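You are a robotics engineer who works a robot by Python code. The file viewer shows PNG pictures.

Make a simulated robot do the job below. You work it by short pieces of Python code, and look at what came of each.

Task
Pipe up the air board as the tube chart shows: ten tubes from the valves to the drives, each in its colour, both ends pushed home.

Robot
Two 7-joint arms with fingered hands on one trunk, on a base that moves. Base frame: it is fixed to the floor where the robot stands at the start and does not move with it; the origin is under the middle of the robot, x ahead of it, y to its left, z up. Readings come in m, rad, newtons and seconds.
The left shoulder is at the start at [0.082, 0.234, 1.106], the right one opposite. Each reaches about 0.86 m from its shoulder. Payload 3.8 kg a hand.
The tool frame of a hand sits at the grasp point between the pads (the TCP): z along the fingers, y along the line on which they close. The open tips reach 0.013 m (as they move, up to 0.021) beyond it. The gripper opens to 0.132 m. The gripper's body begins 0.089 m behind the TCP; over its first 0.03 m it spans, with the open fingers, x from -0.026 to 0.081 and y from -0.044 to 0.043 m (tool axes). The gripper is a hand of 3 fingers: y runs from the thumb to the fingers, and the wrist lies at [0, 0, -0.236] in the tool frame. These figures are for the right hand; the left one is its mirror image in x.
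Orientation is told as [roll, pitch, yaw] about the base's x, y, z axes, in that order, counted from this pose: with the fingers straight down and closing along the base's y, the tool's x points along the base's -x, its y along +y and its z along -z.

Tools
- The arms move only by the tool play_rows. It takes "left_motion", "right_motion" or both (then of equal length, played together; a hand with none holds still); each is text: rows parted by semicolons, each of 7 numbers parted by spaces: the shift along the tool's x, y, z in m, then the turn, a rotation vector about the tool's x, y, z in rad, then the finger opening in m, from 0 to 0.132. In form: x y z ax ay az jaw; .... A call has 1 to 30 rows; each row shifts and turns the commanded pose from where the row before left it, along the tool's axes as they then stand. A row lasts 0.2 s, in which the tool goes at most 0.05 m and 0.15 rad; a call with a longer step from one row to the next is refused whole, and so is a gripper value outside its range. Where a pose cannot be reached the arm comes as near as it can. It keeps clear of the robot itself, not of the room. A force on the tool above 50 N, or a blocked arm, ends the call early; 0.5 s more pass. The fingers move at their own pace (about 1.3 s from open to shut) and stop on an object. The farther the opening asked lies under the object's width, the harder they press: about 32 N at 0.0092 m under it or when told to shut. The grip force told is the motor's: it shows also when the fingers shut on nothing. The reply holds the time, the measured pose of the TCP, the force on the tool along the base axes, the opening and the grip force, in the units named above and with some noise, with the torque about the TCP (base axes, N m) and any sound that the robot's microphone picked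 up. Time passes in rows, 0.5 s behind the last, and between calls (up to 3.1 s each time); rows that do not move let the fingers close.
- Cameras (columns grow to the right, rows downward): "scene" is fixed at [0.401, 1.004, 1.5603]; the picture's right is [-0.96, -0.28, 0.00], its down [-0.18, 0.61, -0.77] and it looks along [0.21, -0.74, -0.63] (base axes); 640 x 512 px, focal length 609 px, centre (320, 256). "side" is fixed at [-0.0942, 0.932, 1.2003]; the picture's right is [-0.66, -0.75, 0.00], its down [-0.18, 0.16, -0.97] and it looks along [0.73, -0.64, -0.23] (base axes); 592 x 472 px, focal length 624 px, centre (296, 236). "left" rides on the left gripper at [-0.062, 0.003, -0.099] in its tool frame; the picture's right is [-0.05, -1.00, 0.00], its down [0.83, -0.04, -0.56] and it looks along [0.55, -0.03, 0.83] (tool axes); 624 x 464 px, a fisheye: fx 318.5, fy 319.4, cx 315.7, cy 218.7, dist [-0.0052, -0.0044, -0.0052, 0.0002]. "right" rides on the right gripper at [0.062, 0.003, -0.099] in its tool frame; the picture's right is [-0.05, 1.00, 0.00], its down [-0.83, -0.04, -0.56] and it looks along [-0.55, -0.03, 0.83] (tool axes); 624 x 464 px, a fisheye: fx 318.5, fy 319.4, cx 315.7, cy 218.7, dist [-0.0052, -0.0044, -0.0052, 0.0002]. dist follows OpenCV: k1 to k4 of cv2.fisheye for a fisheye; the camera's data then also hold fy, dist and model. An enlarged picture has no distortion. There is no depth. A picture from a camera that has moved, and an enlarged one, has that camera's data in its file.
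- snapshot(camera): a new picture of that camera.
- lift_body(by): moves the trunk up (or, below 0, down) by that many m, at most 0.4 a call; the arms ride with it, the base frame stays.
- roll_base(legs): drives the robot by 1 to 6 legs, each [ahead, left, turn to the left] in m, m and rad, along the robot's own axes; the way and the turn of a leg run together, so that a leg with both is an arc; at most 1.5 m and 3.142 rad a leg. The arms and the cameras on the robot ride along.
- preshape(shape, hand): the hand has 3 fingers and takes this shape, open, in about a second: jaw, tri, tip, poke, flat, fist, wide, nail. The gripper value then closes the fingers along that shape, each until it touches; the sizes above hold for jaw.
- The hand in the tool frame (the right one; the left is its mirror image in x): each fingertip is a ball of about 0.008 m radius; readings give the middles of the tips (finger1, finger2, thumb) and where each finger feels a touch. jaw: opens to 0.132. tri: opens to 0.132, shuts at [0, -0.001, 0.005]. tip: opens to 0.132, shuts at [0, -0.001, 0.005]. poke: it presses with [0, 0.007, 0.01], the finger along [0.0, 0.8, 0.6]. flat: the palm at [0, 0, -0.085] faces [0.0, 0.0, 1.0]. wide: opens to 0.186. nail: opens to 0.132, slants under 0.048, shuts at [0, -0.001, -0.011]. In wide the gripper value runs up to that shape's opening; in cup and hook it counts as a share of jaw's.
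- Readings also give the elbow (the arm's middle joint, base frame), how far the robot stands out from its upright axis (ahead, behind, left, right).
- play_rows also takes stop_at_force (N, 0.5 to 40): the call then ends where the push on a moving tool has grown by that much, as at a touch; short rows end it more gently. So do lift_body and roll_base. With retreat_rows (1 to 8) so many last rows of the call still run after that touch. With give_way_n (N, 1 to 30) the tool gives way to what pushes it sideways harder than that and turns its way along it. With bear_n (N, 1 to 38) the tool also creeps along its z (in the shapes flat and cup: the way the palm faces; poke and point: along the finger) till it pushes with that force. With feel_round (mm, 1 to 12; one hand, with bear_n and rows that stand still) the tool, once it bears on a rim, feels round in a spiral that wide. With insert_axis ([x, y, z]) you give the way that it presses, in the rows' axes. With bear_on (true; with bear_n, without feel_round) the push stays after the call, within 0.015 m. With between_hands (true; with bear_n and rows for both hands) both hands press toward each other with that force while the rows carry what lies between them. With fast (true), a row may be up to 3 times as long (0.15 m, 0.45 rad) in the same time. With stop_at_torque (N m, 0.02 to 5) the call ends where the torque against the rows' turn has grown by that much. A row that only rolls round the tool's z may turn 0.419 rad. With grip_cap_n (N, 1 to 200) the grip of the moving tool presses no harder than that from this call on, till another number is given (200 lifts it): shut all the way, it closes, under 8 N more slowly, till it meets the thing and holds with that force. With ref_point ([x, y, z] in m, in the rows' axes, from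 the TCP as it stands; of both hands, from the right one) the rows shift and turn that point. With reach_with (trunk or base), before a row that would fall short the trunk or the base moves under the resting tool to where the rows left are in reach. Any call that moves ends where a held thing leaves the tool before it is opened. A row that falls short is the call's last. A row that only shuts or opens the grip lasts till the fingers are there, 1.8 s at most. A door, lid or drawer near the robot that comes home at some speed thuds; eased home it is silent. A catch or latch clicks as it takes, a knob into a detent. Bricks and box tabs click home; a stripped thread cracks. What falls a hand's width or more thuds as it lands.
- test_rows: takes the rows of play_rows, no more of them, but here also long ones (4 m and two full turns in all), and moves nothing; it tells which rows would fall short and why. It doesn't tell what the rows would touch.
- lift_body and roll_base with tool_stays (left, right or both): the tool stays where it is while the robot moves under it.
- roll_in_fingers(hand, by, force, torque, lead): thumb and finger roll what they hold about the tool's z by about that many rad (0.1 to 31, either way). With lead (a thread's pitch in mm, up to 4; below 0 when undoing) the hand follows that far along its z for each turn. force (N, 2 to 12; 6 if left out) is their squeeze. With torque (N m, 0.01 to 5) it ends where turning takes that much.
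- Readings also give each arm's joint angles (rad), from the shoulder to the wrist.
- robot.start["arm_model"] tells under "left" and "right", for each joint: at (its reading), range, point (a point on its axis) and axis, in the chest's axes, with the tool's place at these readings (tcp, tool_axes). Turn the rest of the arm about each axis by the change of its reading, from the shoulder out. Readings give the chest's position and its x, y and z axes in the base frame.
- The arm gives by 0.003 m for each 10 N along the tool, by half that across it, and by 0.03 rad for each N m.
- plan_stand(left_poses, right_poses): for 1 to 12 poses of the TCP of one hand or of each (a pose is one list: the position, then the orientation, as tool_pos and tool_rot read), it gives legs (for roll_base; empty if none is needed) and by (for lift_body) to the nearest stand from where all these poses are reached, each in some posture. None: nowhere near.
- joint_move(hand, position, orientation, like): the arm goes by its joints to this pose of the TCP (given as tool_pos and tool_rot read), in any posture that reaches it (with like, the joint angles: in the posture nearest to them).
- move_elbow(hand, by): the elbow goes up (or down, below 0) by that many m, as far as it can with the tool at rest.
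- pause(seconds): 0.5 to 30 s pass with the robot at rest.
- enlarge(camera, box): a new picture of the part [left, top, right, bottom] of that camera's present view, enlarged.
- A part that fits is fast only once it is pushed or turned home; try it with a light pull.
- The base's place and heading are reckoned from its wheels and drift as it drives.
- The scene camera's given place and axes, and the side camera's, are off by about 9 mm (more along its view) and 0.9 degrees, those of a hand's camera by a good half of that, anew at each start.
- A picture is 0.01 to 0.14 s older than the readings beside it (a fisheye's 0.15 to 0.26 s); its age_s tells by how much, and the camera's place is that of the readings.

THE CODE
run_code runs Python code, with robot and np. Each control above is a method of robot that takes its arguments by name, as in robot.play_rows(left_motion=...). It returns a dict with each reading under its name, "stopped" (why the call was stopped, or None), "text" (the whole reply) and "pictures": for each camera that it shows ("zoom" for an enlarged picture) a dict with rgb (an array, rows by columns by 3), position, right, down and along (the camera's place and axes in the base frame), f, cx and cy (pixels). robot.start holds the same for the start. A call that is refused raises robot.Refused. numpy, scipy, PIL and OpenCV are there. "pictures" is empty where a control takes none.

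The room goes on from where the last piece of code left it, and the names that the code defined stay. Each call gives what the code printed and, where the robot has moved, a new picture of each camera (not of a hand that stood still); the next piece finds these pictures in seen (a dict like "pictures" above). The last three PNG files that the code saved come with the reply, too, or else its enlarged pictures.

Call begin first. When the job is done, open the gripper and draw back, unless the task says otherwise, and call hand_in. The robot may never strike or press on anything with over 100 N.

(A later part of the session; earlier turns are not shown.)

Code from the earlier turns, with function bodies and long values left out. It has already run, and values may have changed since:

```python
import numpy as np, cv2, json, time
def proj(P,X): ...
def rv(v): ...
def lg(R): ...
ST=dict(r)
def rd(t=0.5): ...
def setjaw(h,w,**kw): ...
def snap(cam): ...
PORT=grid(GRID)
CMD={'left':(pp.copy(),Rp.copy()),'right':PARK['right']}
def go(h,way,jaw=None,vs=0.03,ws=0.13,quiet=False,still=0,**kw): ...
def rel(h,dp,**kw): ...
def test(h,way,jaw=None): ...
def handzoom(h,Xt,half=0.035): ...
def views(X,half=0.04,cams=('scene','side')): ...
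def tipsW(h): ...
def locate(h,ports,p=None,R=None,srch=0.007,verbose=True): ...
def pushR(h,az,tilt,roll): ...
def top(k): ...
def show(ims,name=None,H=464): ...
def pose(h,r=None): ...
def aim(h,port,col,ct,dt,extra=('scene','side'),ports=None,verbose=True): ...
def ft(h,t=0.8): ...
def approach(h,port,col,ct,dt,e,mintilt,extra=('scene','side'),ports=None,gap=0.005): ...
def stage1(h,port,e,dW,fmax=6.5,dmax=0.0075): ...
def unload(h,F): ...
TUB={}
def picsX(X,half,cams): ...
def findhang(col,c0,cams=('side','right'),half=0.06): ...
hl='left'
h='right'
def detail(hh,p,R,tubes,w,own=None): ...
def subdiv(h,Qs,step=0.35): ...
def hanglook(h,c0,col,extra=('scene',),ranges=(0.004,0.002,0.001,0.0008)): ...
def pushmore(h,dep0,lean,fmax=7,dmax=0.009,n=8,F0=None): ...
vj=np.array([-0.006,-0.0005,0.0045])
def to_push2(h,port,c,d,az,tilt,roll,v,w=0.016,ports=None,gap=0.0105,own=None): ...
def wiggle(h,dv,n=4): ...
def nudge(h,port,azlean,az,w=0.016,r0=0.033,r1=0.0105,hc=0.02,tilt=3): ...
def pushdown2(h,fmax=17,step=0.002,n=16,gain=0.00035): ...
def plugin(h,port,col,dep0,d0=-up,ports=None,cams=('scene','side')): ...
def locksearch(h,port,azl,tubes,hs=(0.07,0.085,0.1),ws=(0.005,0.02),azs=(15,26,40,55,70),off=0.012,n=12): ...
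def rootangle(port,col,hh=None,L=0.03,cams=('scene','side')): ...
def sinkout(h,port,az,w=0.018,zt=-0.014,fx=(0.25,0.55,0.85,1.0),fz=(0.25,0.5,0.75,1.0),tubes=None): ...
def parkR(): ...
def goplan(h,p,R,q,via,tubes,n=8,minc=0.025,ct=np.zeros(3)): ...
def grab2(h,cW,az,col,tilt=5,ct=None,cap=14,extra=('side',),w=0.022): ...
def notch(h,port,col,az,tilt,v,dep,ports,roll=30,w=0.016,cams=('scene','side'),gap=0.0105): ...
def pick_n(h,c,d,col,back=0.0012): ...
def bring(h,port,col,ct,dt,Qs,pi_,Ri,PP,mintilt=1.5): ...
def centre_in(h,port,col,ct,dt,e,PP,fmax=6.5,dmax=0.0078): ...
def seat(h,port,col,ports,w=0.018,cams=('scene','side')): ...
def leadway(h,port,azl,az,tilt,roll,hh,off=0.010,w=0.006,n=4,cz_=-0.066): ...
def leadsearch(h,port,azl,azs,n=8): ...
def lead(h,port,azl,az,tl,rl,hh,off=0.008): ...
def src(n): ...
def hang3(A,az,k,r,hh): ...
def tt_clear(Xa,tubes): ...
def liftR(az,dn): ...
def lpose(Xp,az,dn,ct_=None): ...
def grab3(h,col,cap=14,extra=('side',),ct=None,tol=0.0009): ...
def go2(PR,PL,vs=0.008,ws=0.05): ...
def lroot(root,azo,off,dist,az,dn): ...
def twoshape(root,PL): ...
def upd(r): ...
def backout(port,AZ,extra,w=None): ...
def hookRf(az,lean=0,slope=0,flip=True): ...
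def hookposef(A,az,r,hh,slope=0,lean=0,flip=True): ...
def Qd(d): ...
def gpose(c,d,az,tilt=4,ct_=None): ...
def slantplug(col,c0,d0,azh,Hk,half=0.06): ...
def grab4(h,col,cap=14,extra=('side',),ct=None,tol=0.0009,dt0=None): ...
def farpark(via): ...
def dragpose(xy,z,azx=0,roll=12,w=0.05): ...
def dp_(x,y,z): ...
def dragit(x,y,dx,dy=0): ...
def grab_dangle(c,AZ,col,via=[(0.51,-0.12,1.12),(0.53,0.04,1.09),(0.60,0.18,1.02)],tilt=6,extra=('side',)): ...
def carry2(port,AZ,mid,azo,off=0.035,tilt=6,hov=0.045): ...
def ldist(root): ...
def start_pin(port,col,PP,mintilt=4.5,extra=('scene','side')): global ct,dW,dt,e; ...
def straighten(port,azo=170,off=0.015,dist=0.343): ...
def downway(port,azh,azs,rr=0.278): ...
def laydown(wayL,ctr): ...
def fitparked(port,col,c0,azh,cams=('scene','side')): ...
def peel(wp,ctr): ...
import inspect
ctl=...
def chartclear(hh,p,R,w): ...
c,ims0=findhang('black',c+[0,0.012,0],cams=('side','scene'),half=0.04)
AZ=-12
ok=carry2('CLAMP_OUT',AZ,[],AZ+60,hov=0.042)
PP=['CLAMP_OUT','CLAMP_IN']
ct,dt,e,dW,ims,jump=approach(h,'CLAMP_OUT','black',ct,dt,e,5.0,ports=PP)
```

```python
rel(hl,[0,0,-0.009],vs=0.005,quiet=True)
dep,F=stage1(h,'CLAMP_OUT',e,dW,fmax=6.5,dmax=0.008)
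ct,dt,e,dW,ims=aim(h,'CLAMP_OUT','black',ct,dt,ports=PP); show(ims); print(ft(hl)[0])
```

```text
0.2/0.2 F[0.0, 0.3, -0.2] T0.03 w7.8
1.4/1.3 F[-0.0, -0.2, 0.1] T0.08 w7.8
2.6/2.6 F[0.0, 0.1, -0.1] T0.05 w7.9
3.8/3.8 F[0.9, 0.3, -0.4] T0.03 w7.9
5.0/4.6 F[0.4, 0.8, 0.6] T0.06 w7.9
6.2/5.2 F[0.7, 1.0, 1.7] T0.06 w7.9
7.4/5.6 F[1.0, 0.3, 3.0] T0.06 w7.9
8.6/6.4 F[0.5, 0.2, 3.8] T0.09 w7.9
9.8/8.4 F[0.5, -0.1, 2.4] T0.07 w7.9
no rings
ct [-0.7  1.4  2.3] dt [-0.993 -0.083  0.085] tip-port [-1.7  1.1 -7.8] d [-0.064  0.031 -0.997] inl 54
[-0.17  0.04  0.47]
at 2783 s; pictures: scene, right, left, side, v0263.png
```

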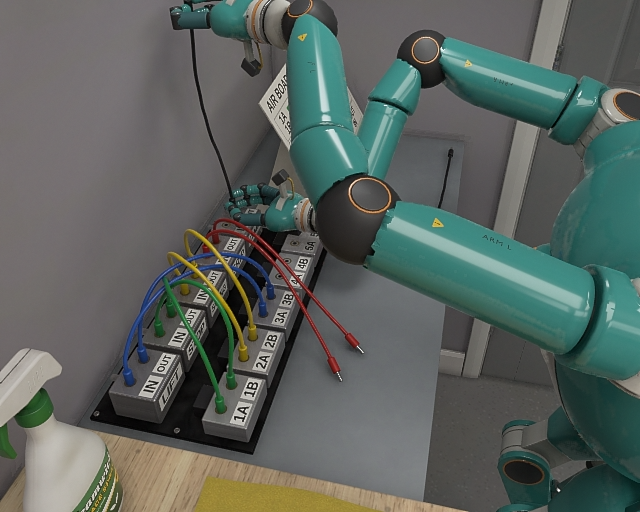

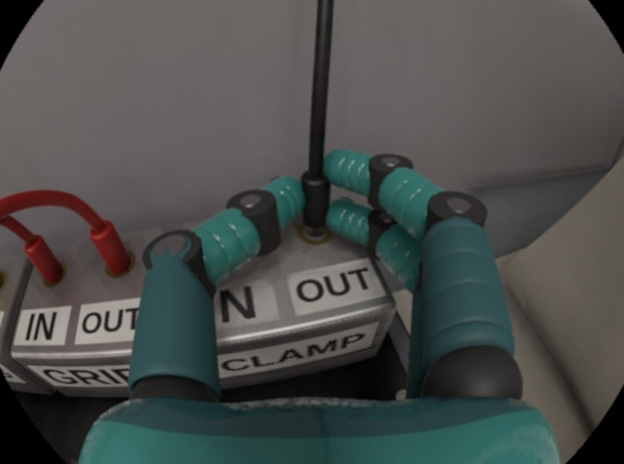

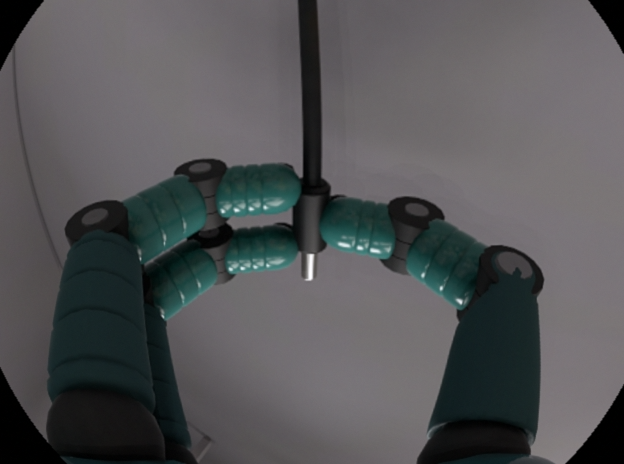

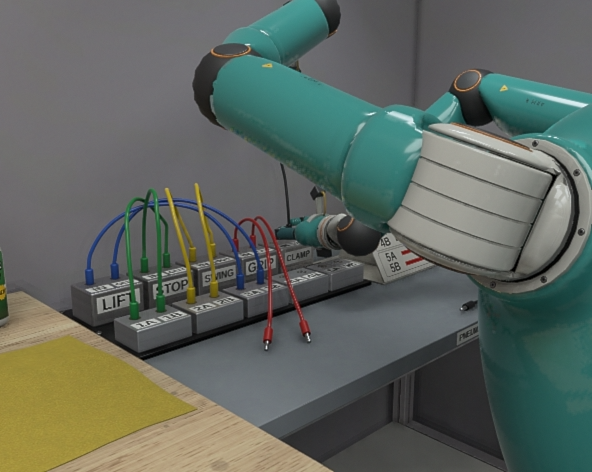

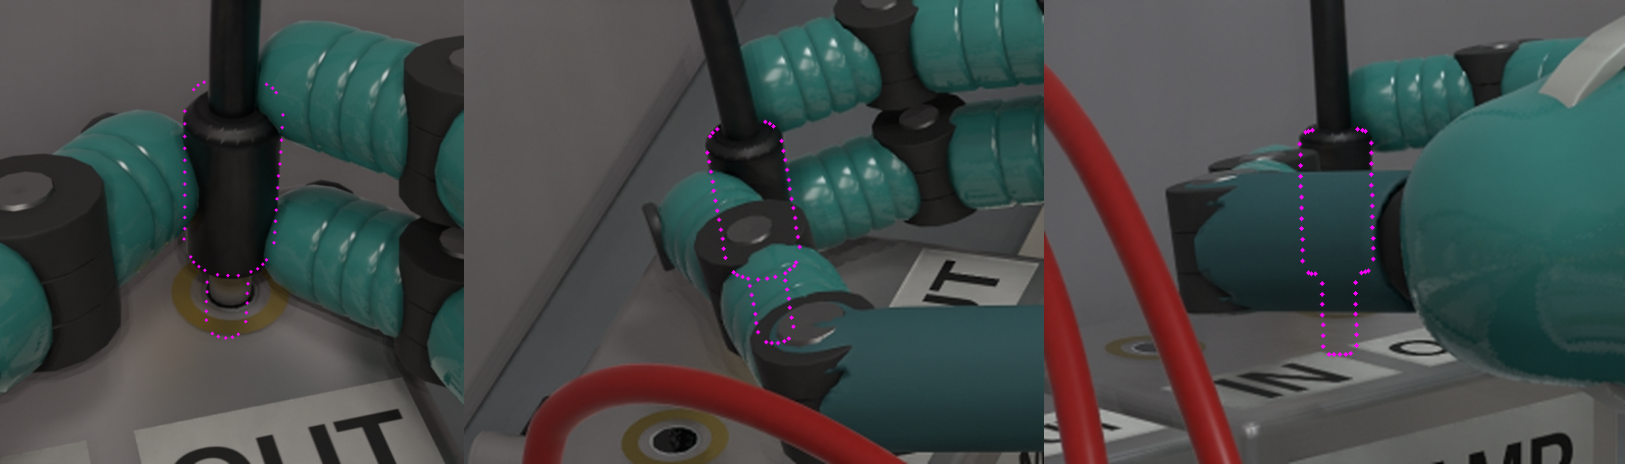

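```python
unload(h,F); print('dist',ldist(PORT['CLAMP_OUT']+[0,0,0.038+e[2]]))
PN=['CLAMP_IN']
ptop,ims=notch(h,'CLAMP_OUT','black',AZ,10,vj,-e[2],PN); show(ims+[snap(h)['rgb']])
```

```text
dist 0.33776830332555347
no rings
F [-0.17  0.05 -0.24]
no rings
CLAMP_OUT depth 6.8 lean [-1.5  3.7] inl 54
notch error [ 0.6 -3.2 -1.7]
at 2790 s; pictures: scene, right, side, v0264.png
```

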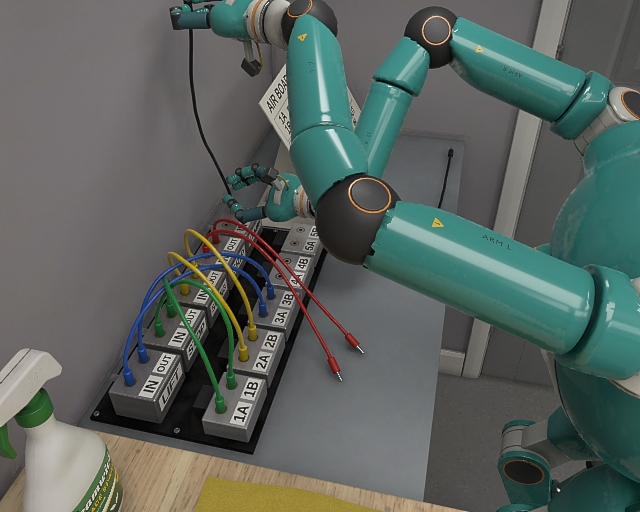

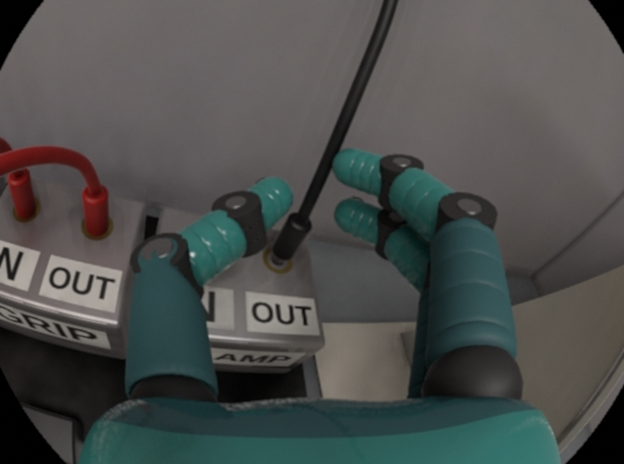

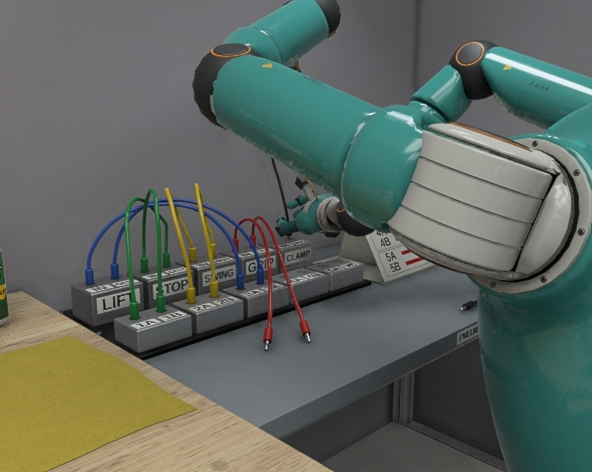

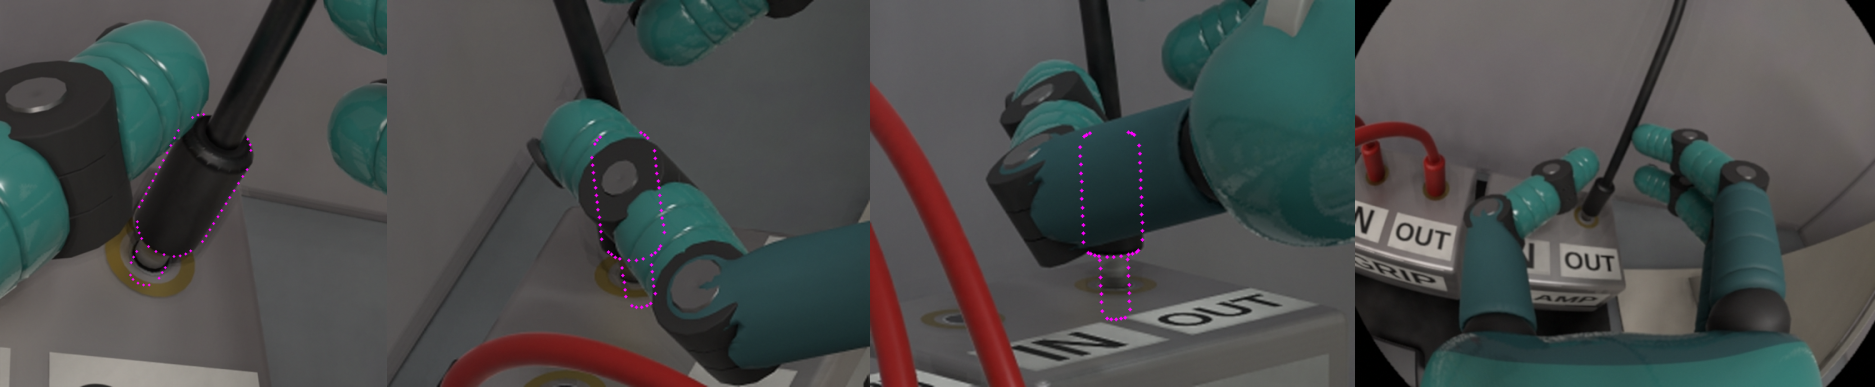

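```python
rel(hl,[0,0,-0.004],vs=0.003,quiet=True)
setjaw(h,0.0,grip_cap_n=14); rd(); print(ST[h+'_grip_width'],ft(h)[0],ft(hl)[0])
show([handzoom(h,vj,0.03)['rgb']]+[P['rgb'] for P in views(top('CLAMP_OUT')+[0,0,0.01],0.03)])
```

```text
0.0 [-0.35  0.81  1.15] [-0.09  0.1  -0.31]
at 2794 s; pictures: scene, right, left, side, v0265.png
```

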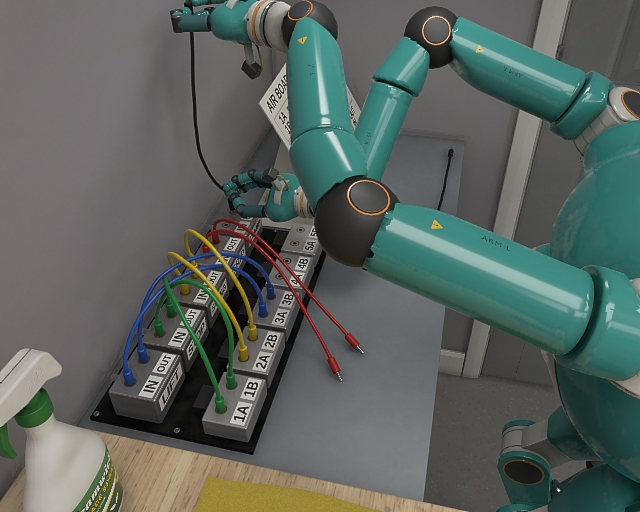

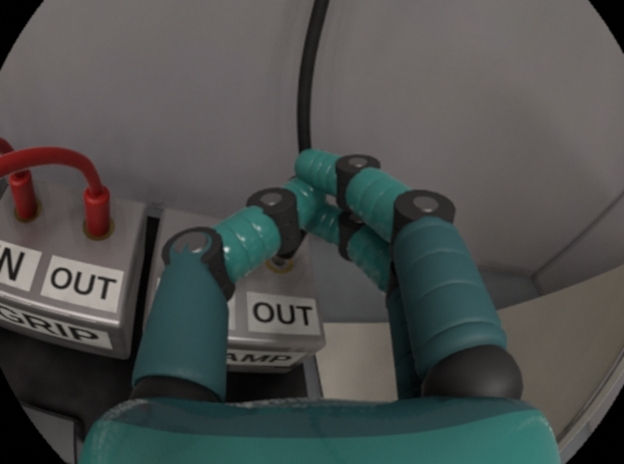

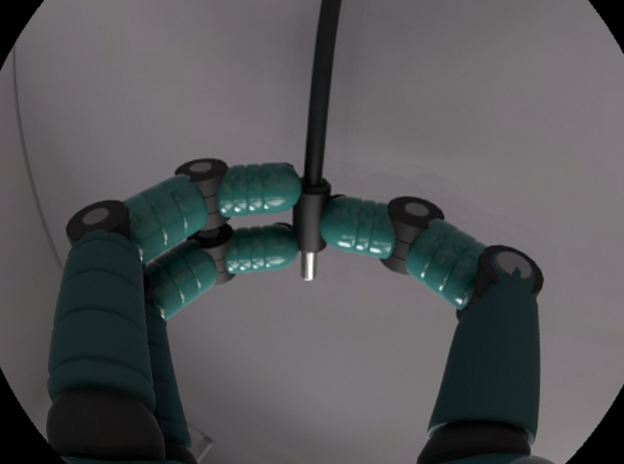

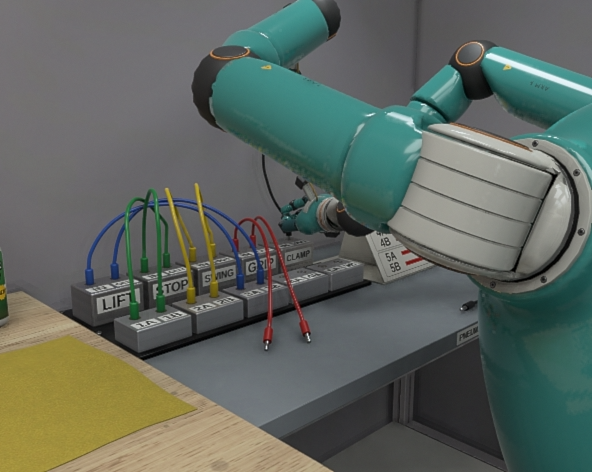

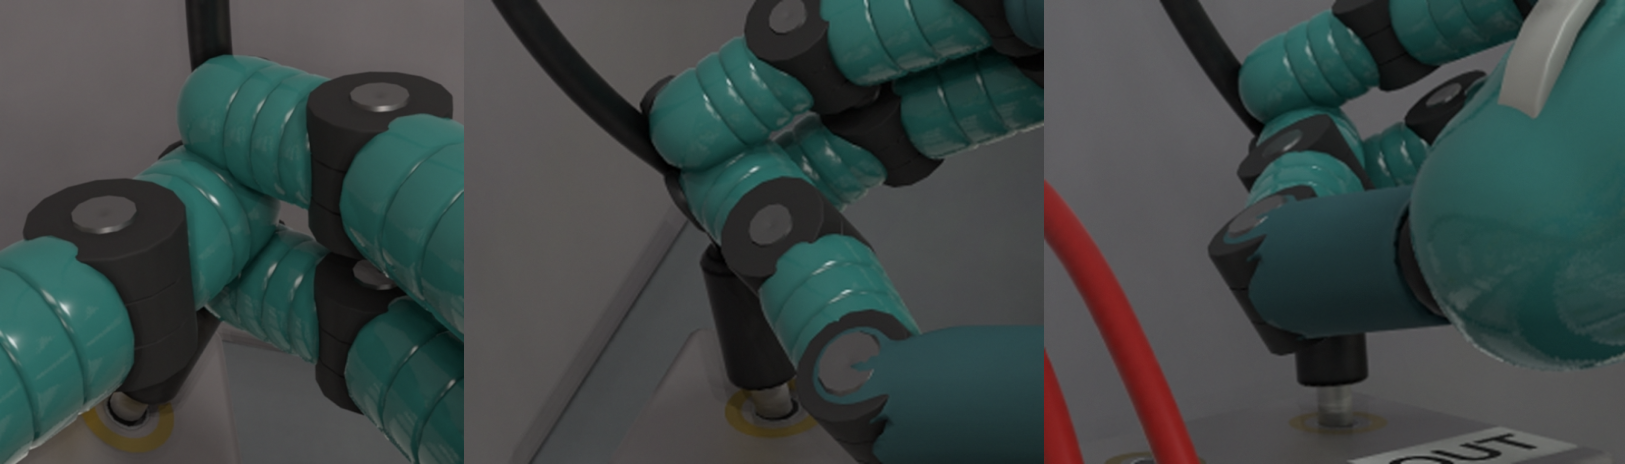

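```python
setjaw(h,0.016,grip_cap_n=200); rel(hl,[0,0,0.005],vs=0.003,quiet=True); rd(1.0)
print('dist',ldist(PORT['CLAMP_OUT']+[0,0,0.038-0.007]),ft(hl)[0])
c,d,ptop,pt,Rt,ims=plugin(h,'CLAMP_OUT','black',0.007,ports=PN); print('ptop',ptop,'notch',pt+Rt@vj,'err',np.round((pt+Rt@vj-ptop)*1e3,1), 'vj',vj)
show(ims+[P['rgb'] for P in views(top('CLAMP_OUT')+[0,0,0.03],0.05)])
```

```text
dist 0.33796156709496755 [ 0.26 -0.01  0.16]
no rings
CLAMP_OUT depth 7.1 lean [1.4 2.6] inl 61
ptop [0.8024 0.1412 0.9428] notch [0.8006 0.1418 0.9543] err [-1.8  0.6 11.5] vj [-0.006  -0.0005  0.0045]
at 2798 s; pictures: scene, right, left, side, v0266.png
```

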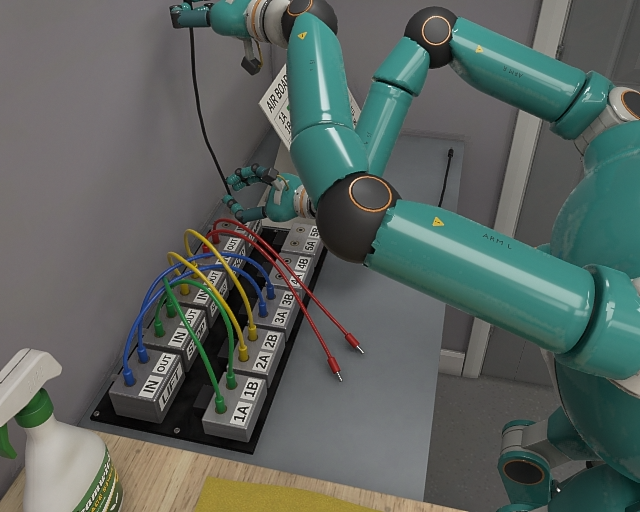

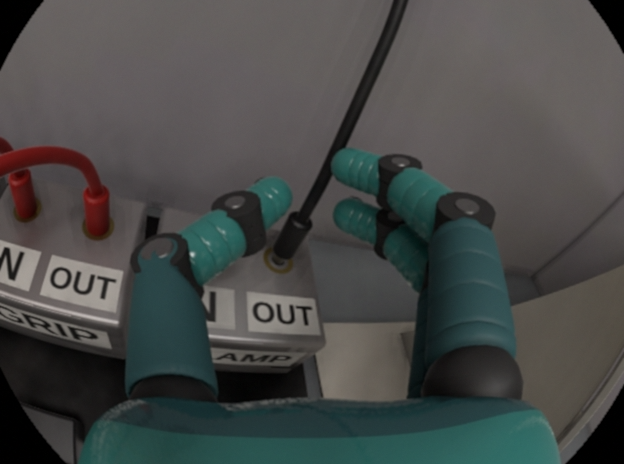

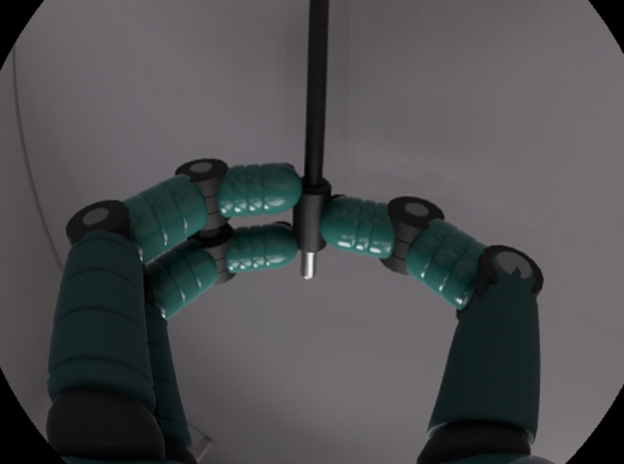

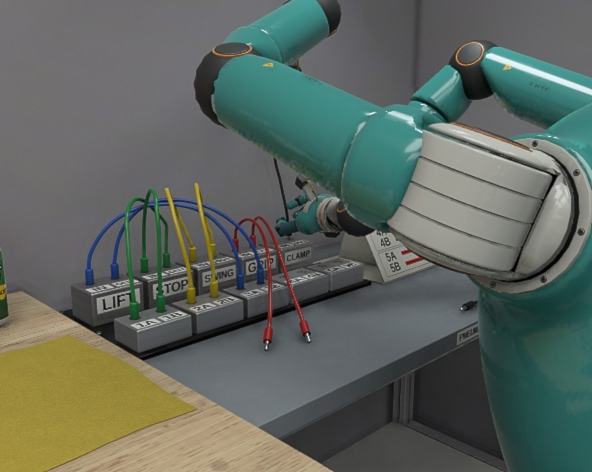

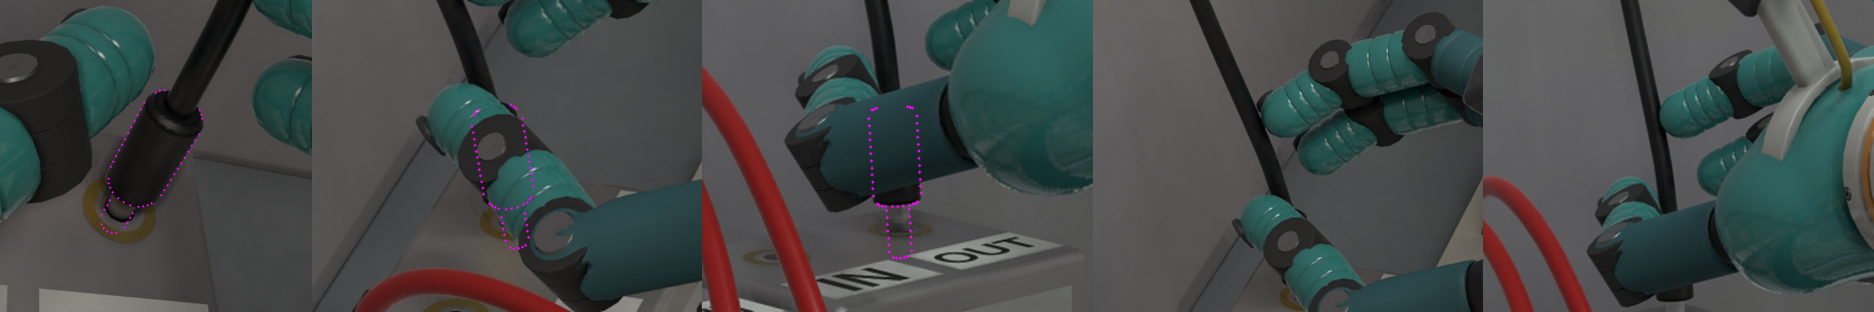

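```python
rel(h,[0.0030,-0.0008,-0.001],vs=0.002,quiet=True); rel(hl,[-0.008,0,0],vs=0.003,quiet=True)
setjaw(h,0.0,grip_cap_n=14); rd(); print(ST[h+'_grip_width'],ft(h)[0],ft(hl)[0])
show([handzoom(h,vj,0.03)['rgb']]+[P['rgb'] for P in views(top('CLAMP_OUT')+[0,0,0.01],0.03)])
```

```text
0.0 [-0.85  0.39  2.41] [-0.24 -0.32 -0.64]
at 2803 s; pictures: scene, right, left, side, v0267.png
```

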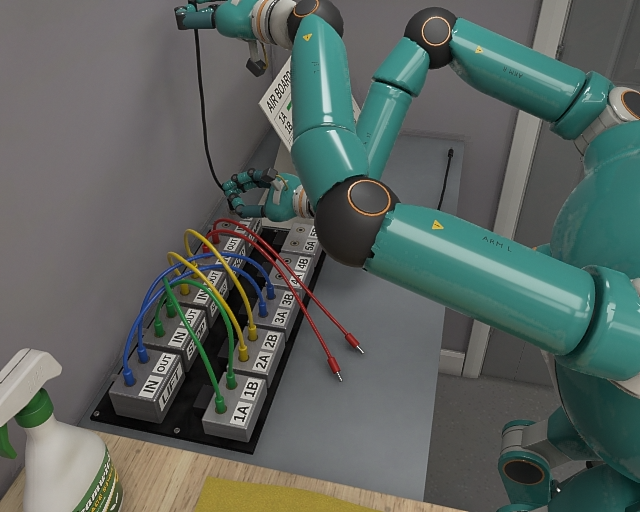

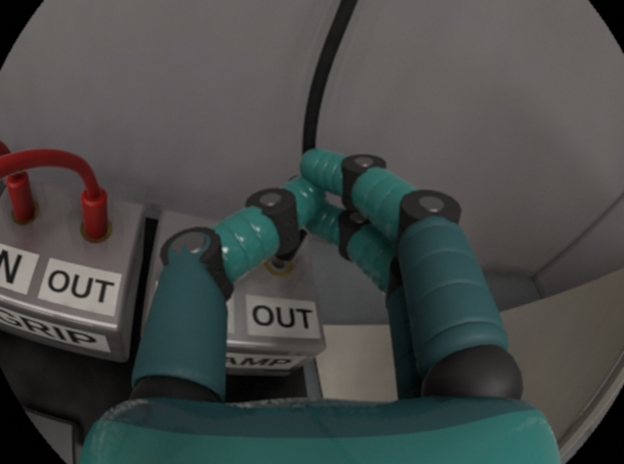

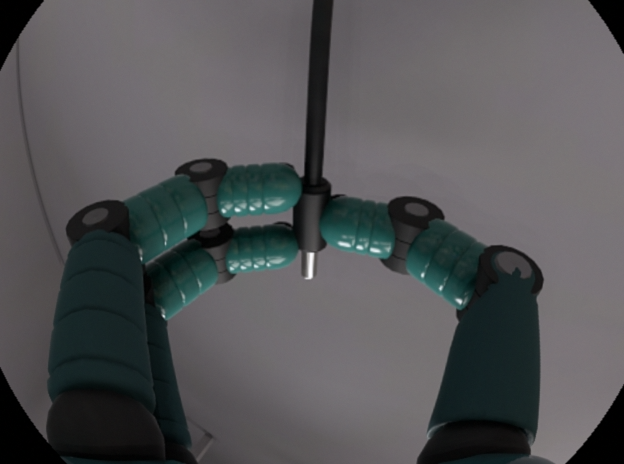

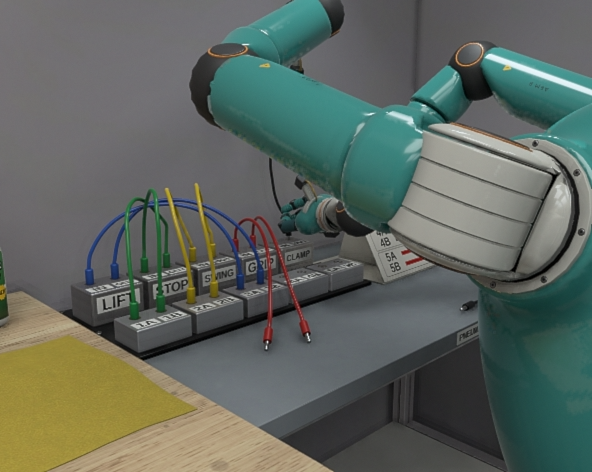

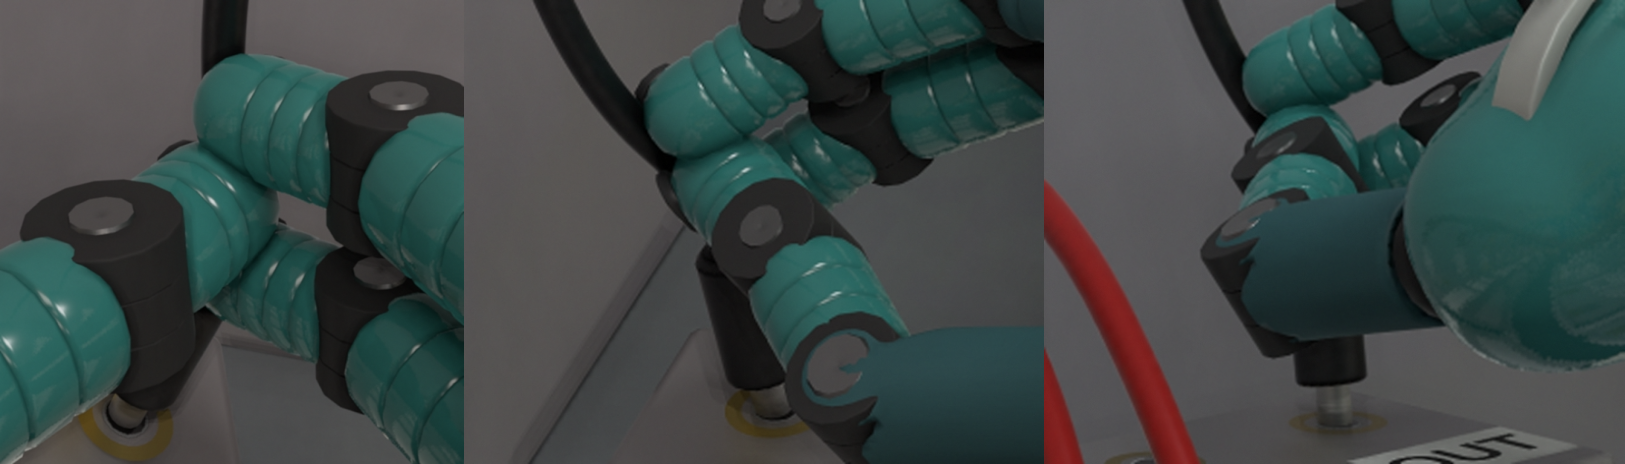

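```python
setjaw(h,0.018,grip_cap_n=200); rd(1.0)
print(np.round(tipsW(h),4)); print('left plug',CMD[hl][0]+CMD[hl][1]@ctl,'dist',ldist(PORT['CLAMP_OUT']+[0,0,0.031]))
pics=picsX(top('CLAMP_OUT')+[0,0,0.04],0.06,('scene','side','right'))
def drawline(P,X,col=(0,255,255)):
    im=P['rgb'].copy()
    for x in X:
        u,v=proj(P,x); cv2.circle(im,(int(u),int(v)),2,col,-1)
    return im
Xv=np.array([PORT['CLAMP_OUT']+[0,0,z] for z in np.arange(0,0.12,0.01)])
show([drawline(P,np.vstack([Xv,tipsW(h)])) for P in pics],H=600)
```

```text
[[0.8062 0.1342 0.9781]
 [0.8001 0.1232 0.9576]
 [0.8053 0.1588 0.95  ]]
left plug [0.8177 0.1653 1.291 ] dist 0.3375015669500296
at 2805 s; pictures: scene, right, side, v0268.png
```

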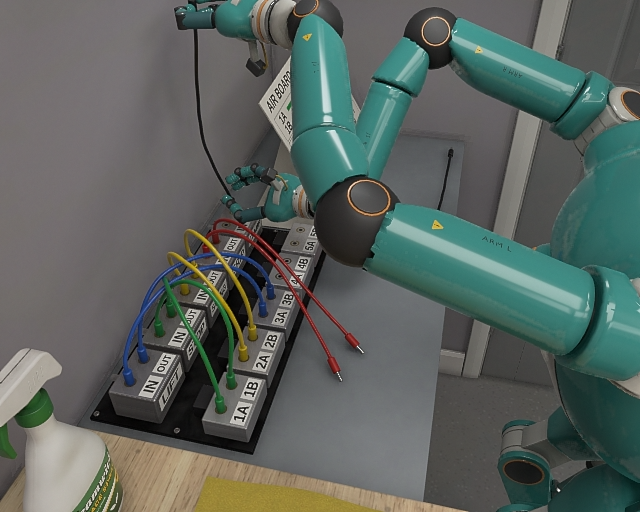

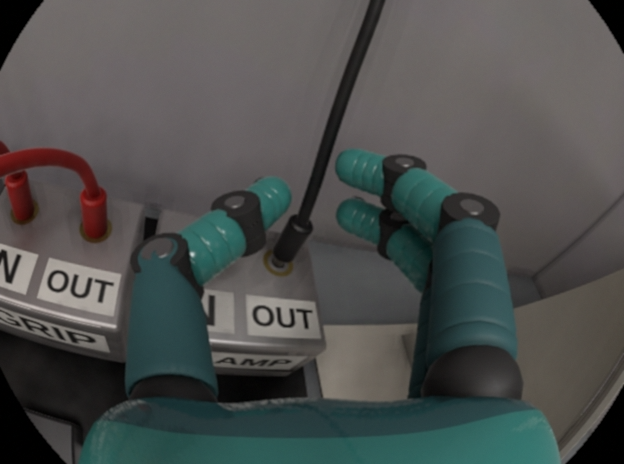

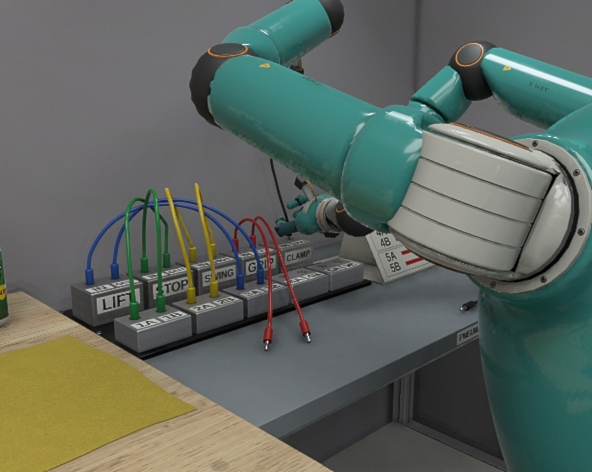

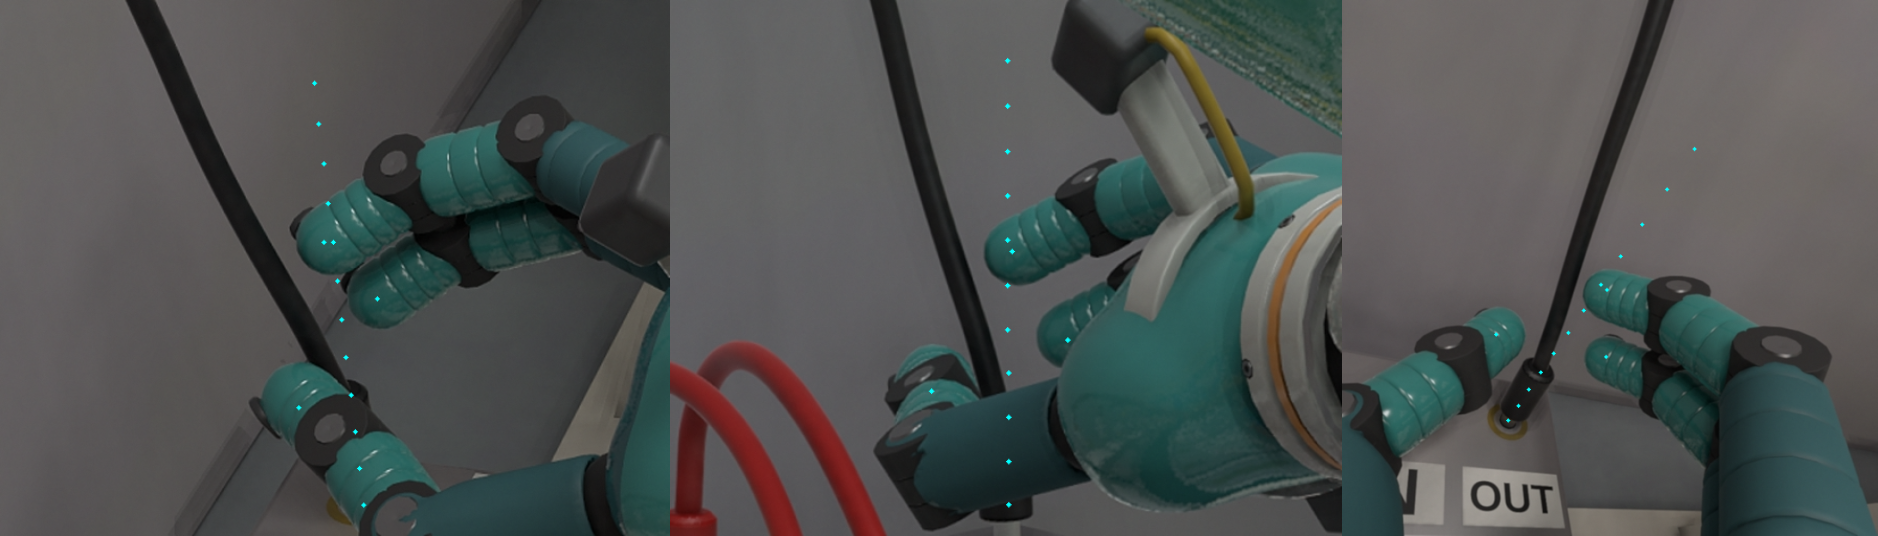

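```python
root=PORT['CLAMP_OUT']+[0,0,0.031]
PL=lroot(root,200,0.045,0.337,-22,4); print(np.round(PL[0]-CMD[hl][0],4),test(hl,PL)[:100])
go(hl,PL,vs=0.004,quiet=True); rd(1.0); print(ft(hl)[0],ft(h)[0],ldist(root))
pics=picsX(top('CLAMP_OUT')+[0,0,0.04],0.06,('scene','side','right'))
show([drawline(P,np.vstack([Xv,tipsW(h)])) for P in pics],H=600)
```

```text
[-0.0577 -0.0414 -0.0022] every row is in reach
[ 0.36  0.22 -0.73] [-0.51 -0.19  0.74] 0.337
at 2812 s; pictures: scene, left, side, v0269.png
```

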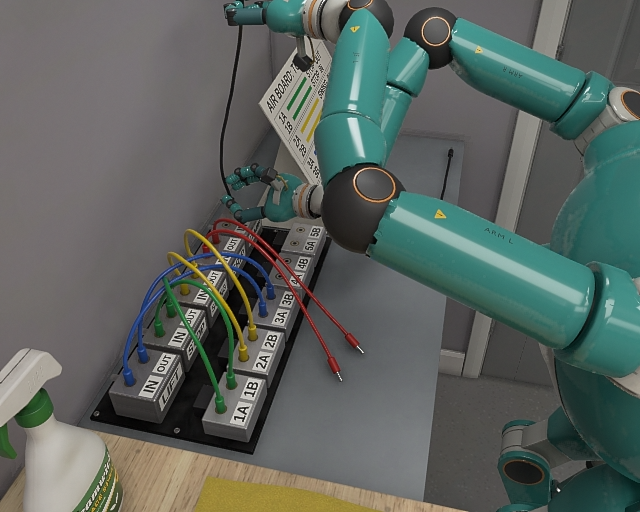

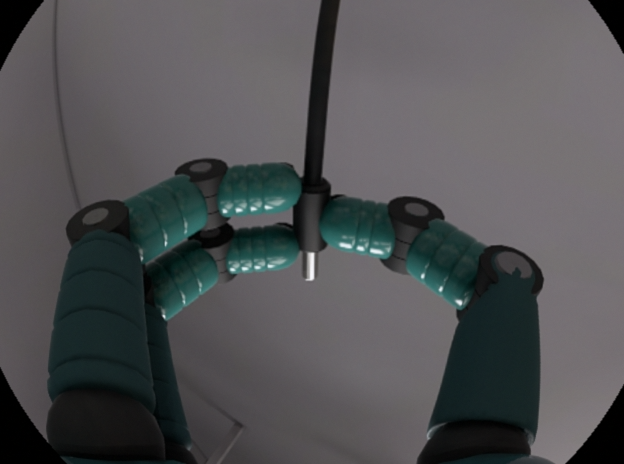

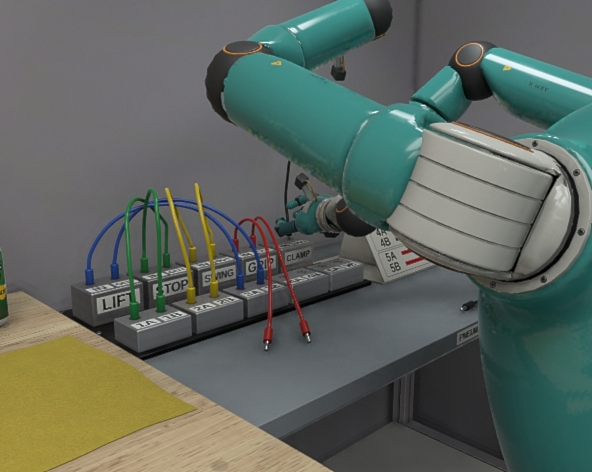

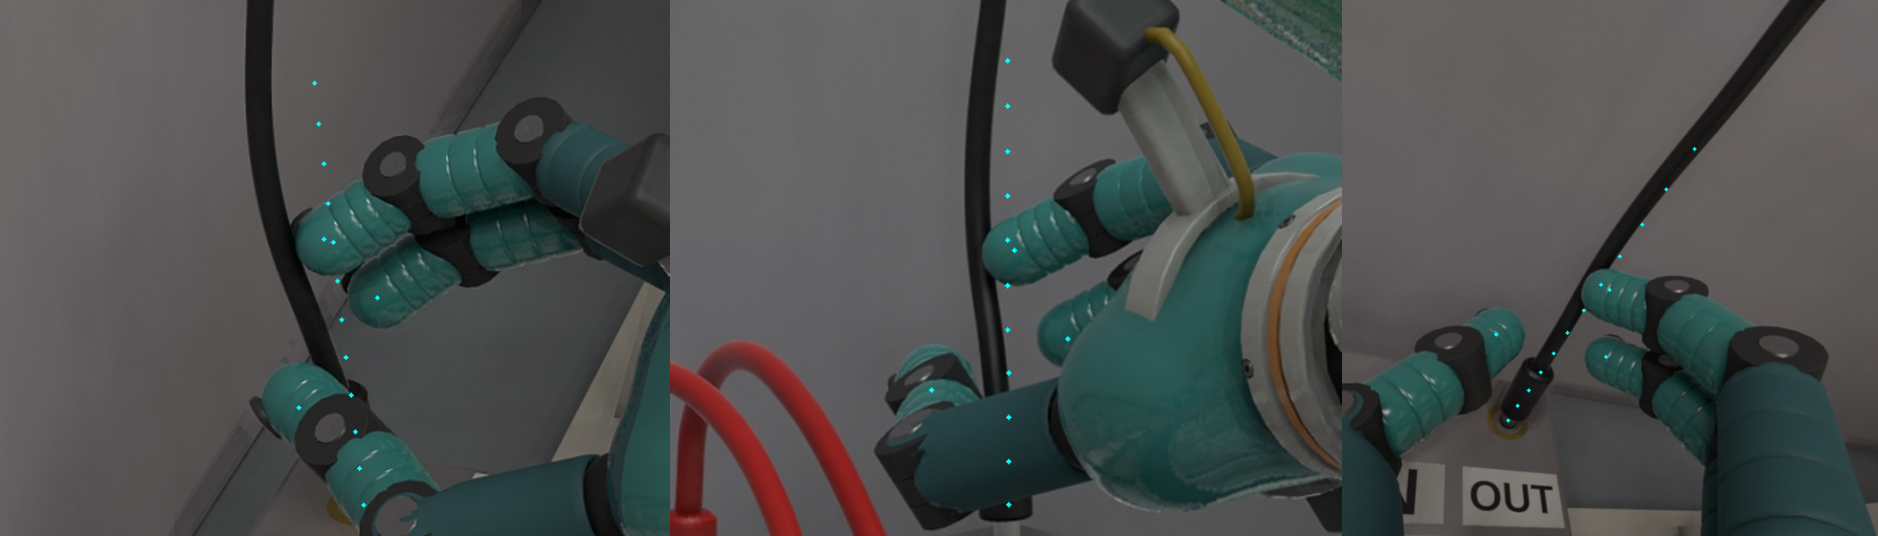

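```python
setjaw(h,0.034,grip_cap_n=200); rd(1.0); print(ft(hl)[0],ft(h)[0],ldist(root)); print(np.round(tipsW(h),4))
pics=picsX(top('CLAMP_OUT')+[0,0,0.04],0.06,('scene','side','right'))
show([drawline(P,np.vstack([Xv,tipsW(h)])) for P in pics],H=600)
```

```text
[ 0.05 -0.04  0.08] [-0.44  0.18  0.22] 0.337
[[0.806  0.1275 0.9817]
 [0.7991 0.1159 0.9612]
 [0.8066 0.165  0.9467]]
at 2816 s; pictures: scene, right, side, v0270.png
```

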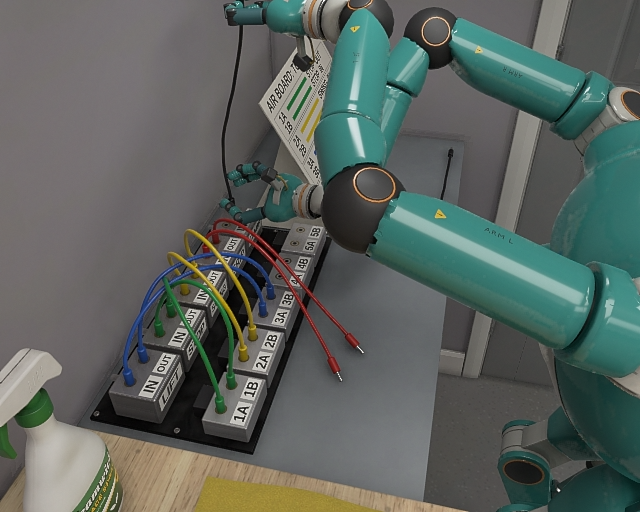

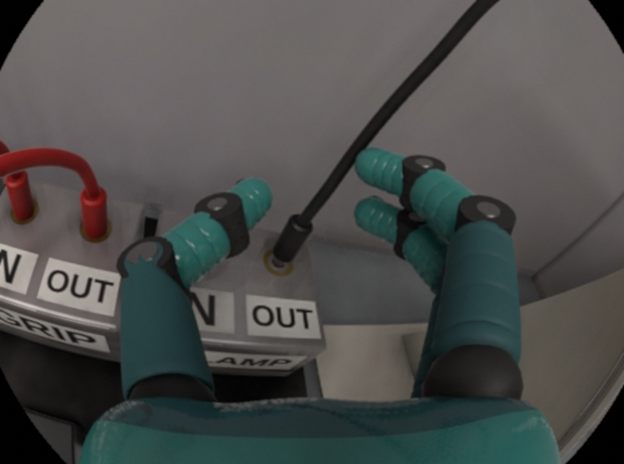

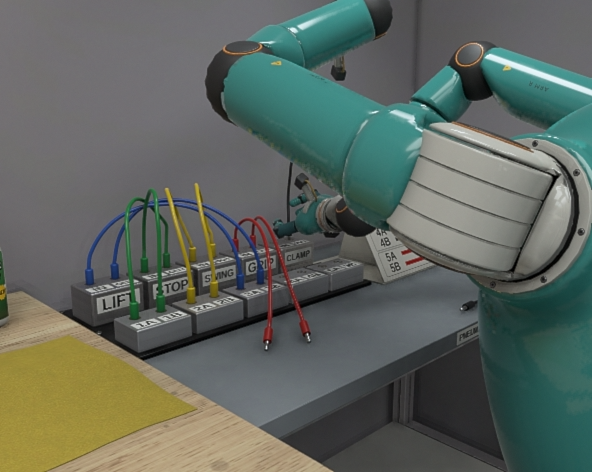

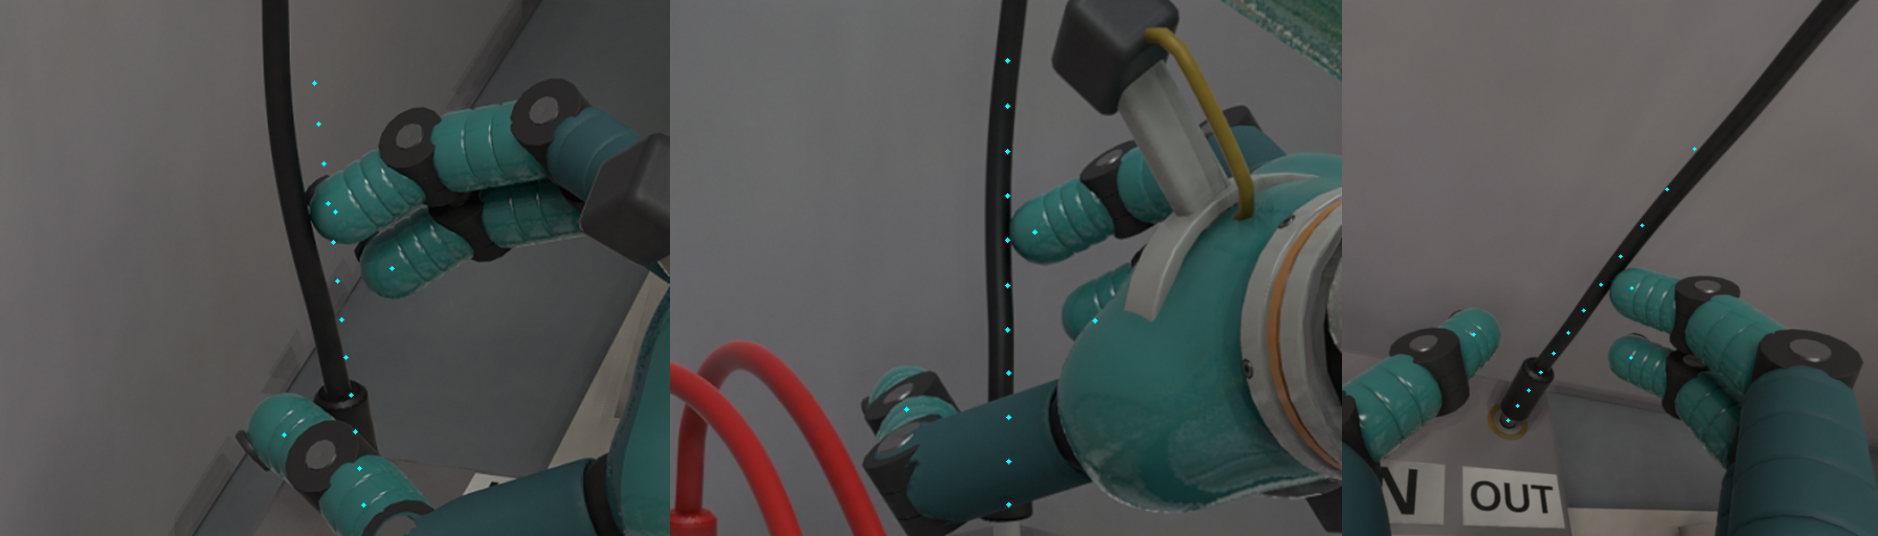

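```python
PL=lroot(root,165,0.05,0.338,-22,14); print(test(hl,PL)[:100])
go(hl,PL,vs=0.004,quiet=True); rd(0.5); print(ft(hl)[0],ft(h)[0],ldist(root))
p,R=CMD[h]; nv=p+R@vj; R2=pushR(h,AZ,20,30); P2=(nv+[-0.001,0,0]-R2@vj,R2); print(test(h,P2)[:100],chartclear(h,*P2,0.034),detail(h,*P2,{'r_2':TUB['r_2']},0.034))
wv=lg(R2@R.T); go(h,[(nv+[-0.001*f,0,0]-(rv(wv*f)@R)@vj,rv(wv*f)@R) for f in (0.5,1)],vs=0.004,ws=0.04,quiet=True); rd(1.0); print(ft(hl)[0],ft(h)[0]); print(np.round(tipsW(h),4))
pics=picsX(top('CLAMP_OUT')+[0,0,0.04],0.06,('scene','side','right'))
show([drawline(P,np.vstack([Xv,tipsW(h)])) for P in pics],H=600)
```

```text
every row is in reach
[ 0.12  0.02 -0.32] [-0.06  0.02  0.1 ] 0.33799999999999997
every row is in reach chart F2base 18 chartleg F2kn 25 valves box 67 r_2 Tkn 36 | chart F2base 18
[ 0.2   0.07 -0.4 ] [ 0.14  0.02 -0.04]
[[0.8117 0.1263 0.9798]
 [0.8015 0.1153 0.9603]
 [0.8063 0.1649 0.9465]]
at 2824 s; pictures: scene, right, left, side, v0271.png
```

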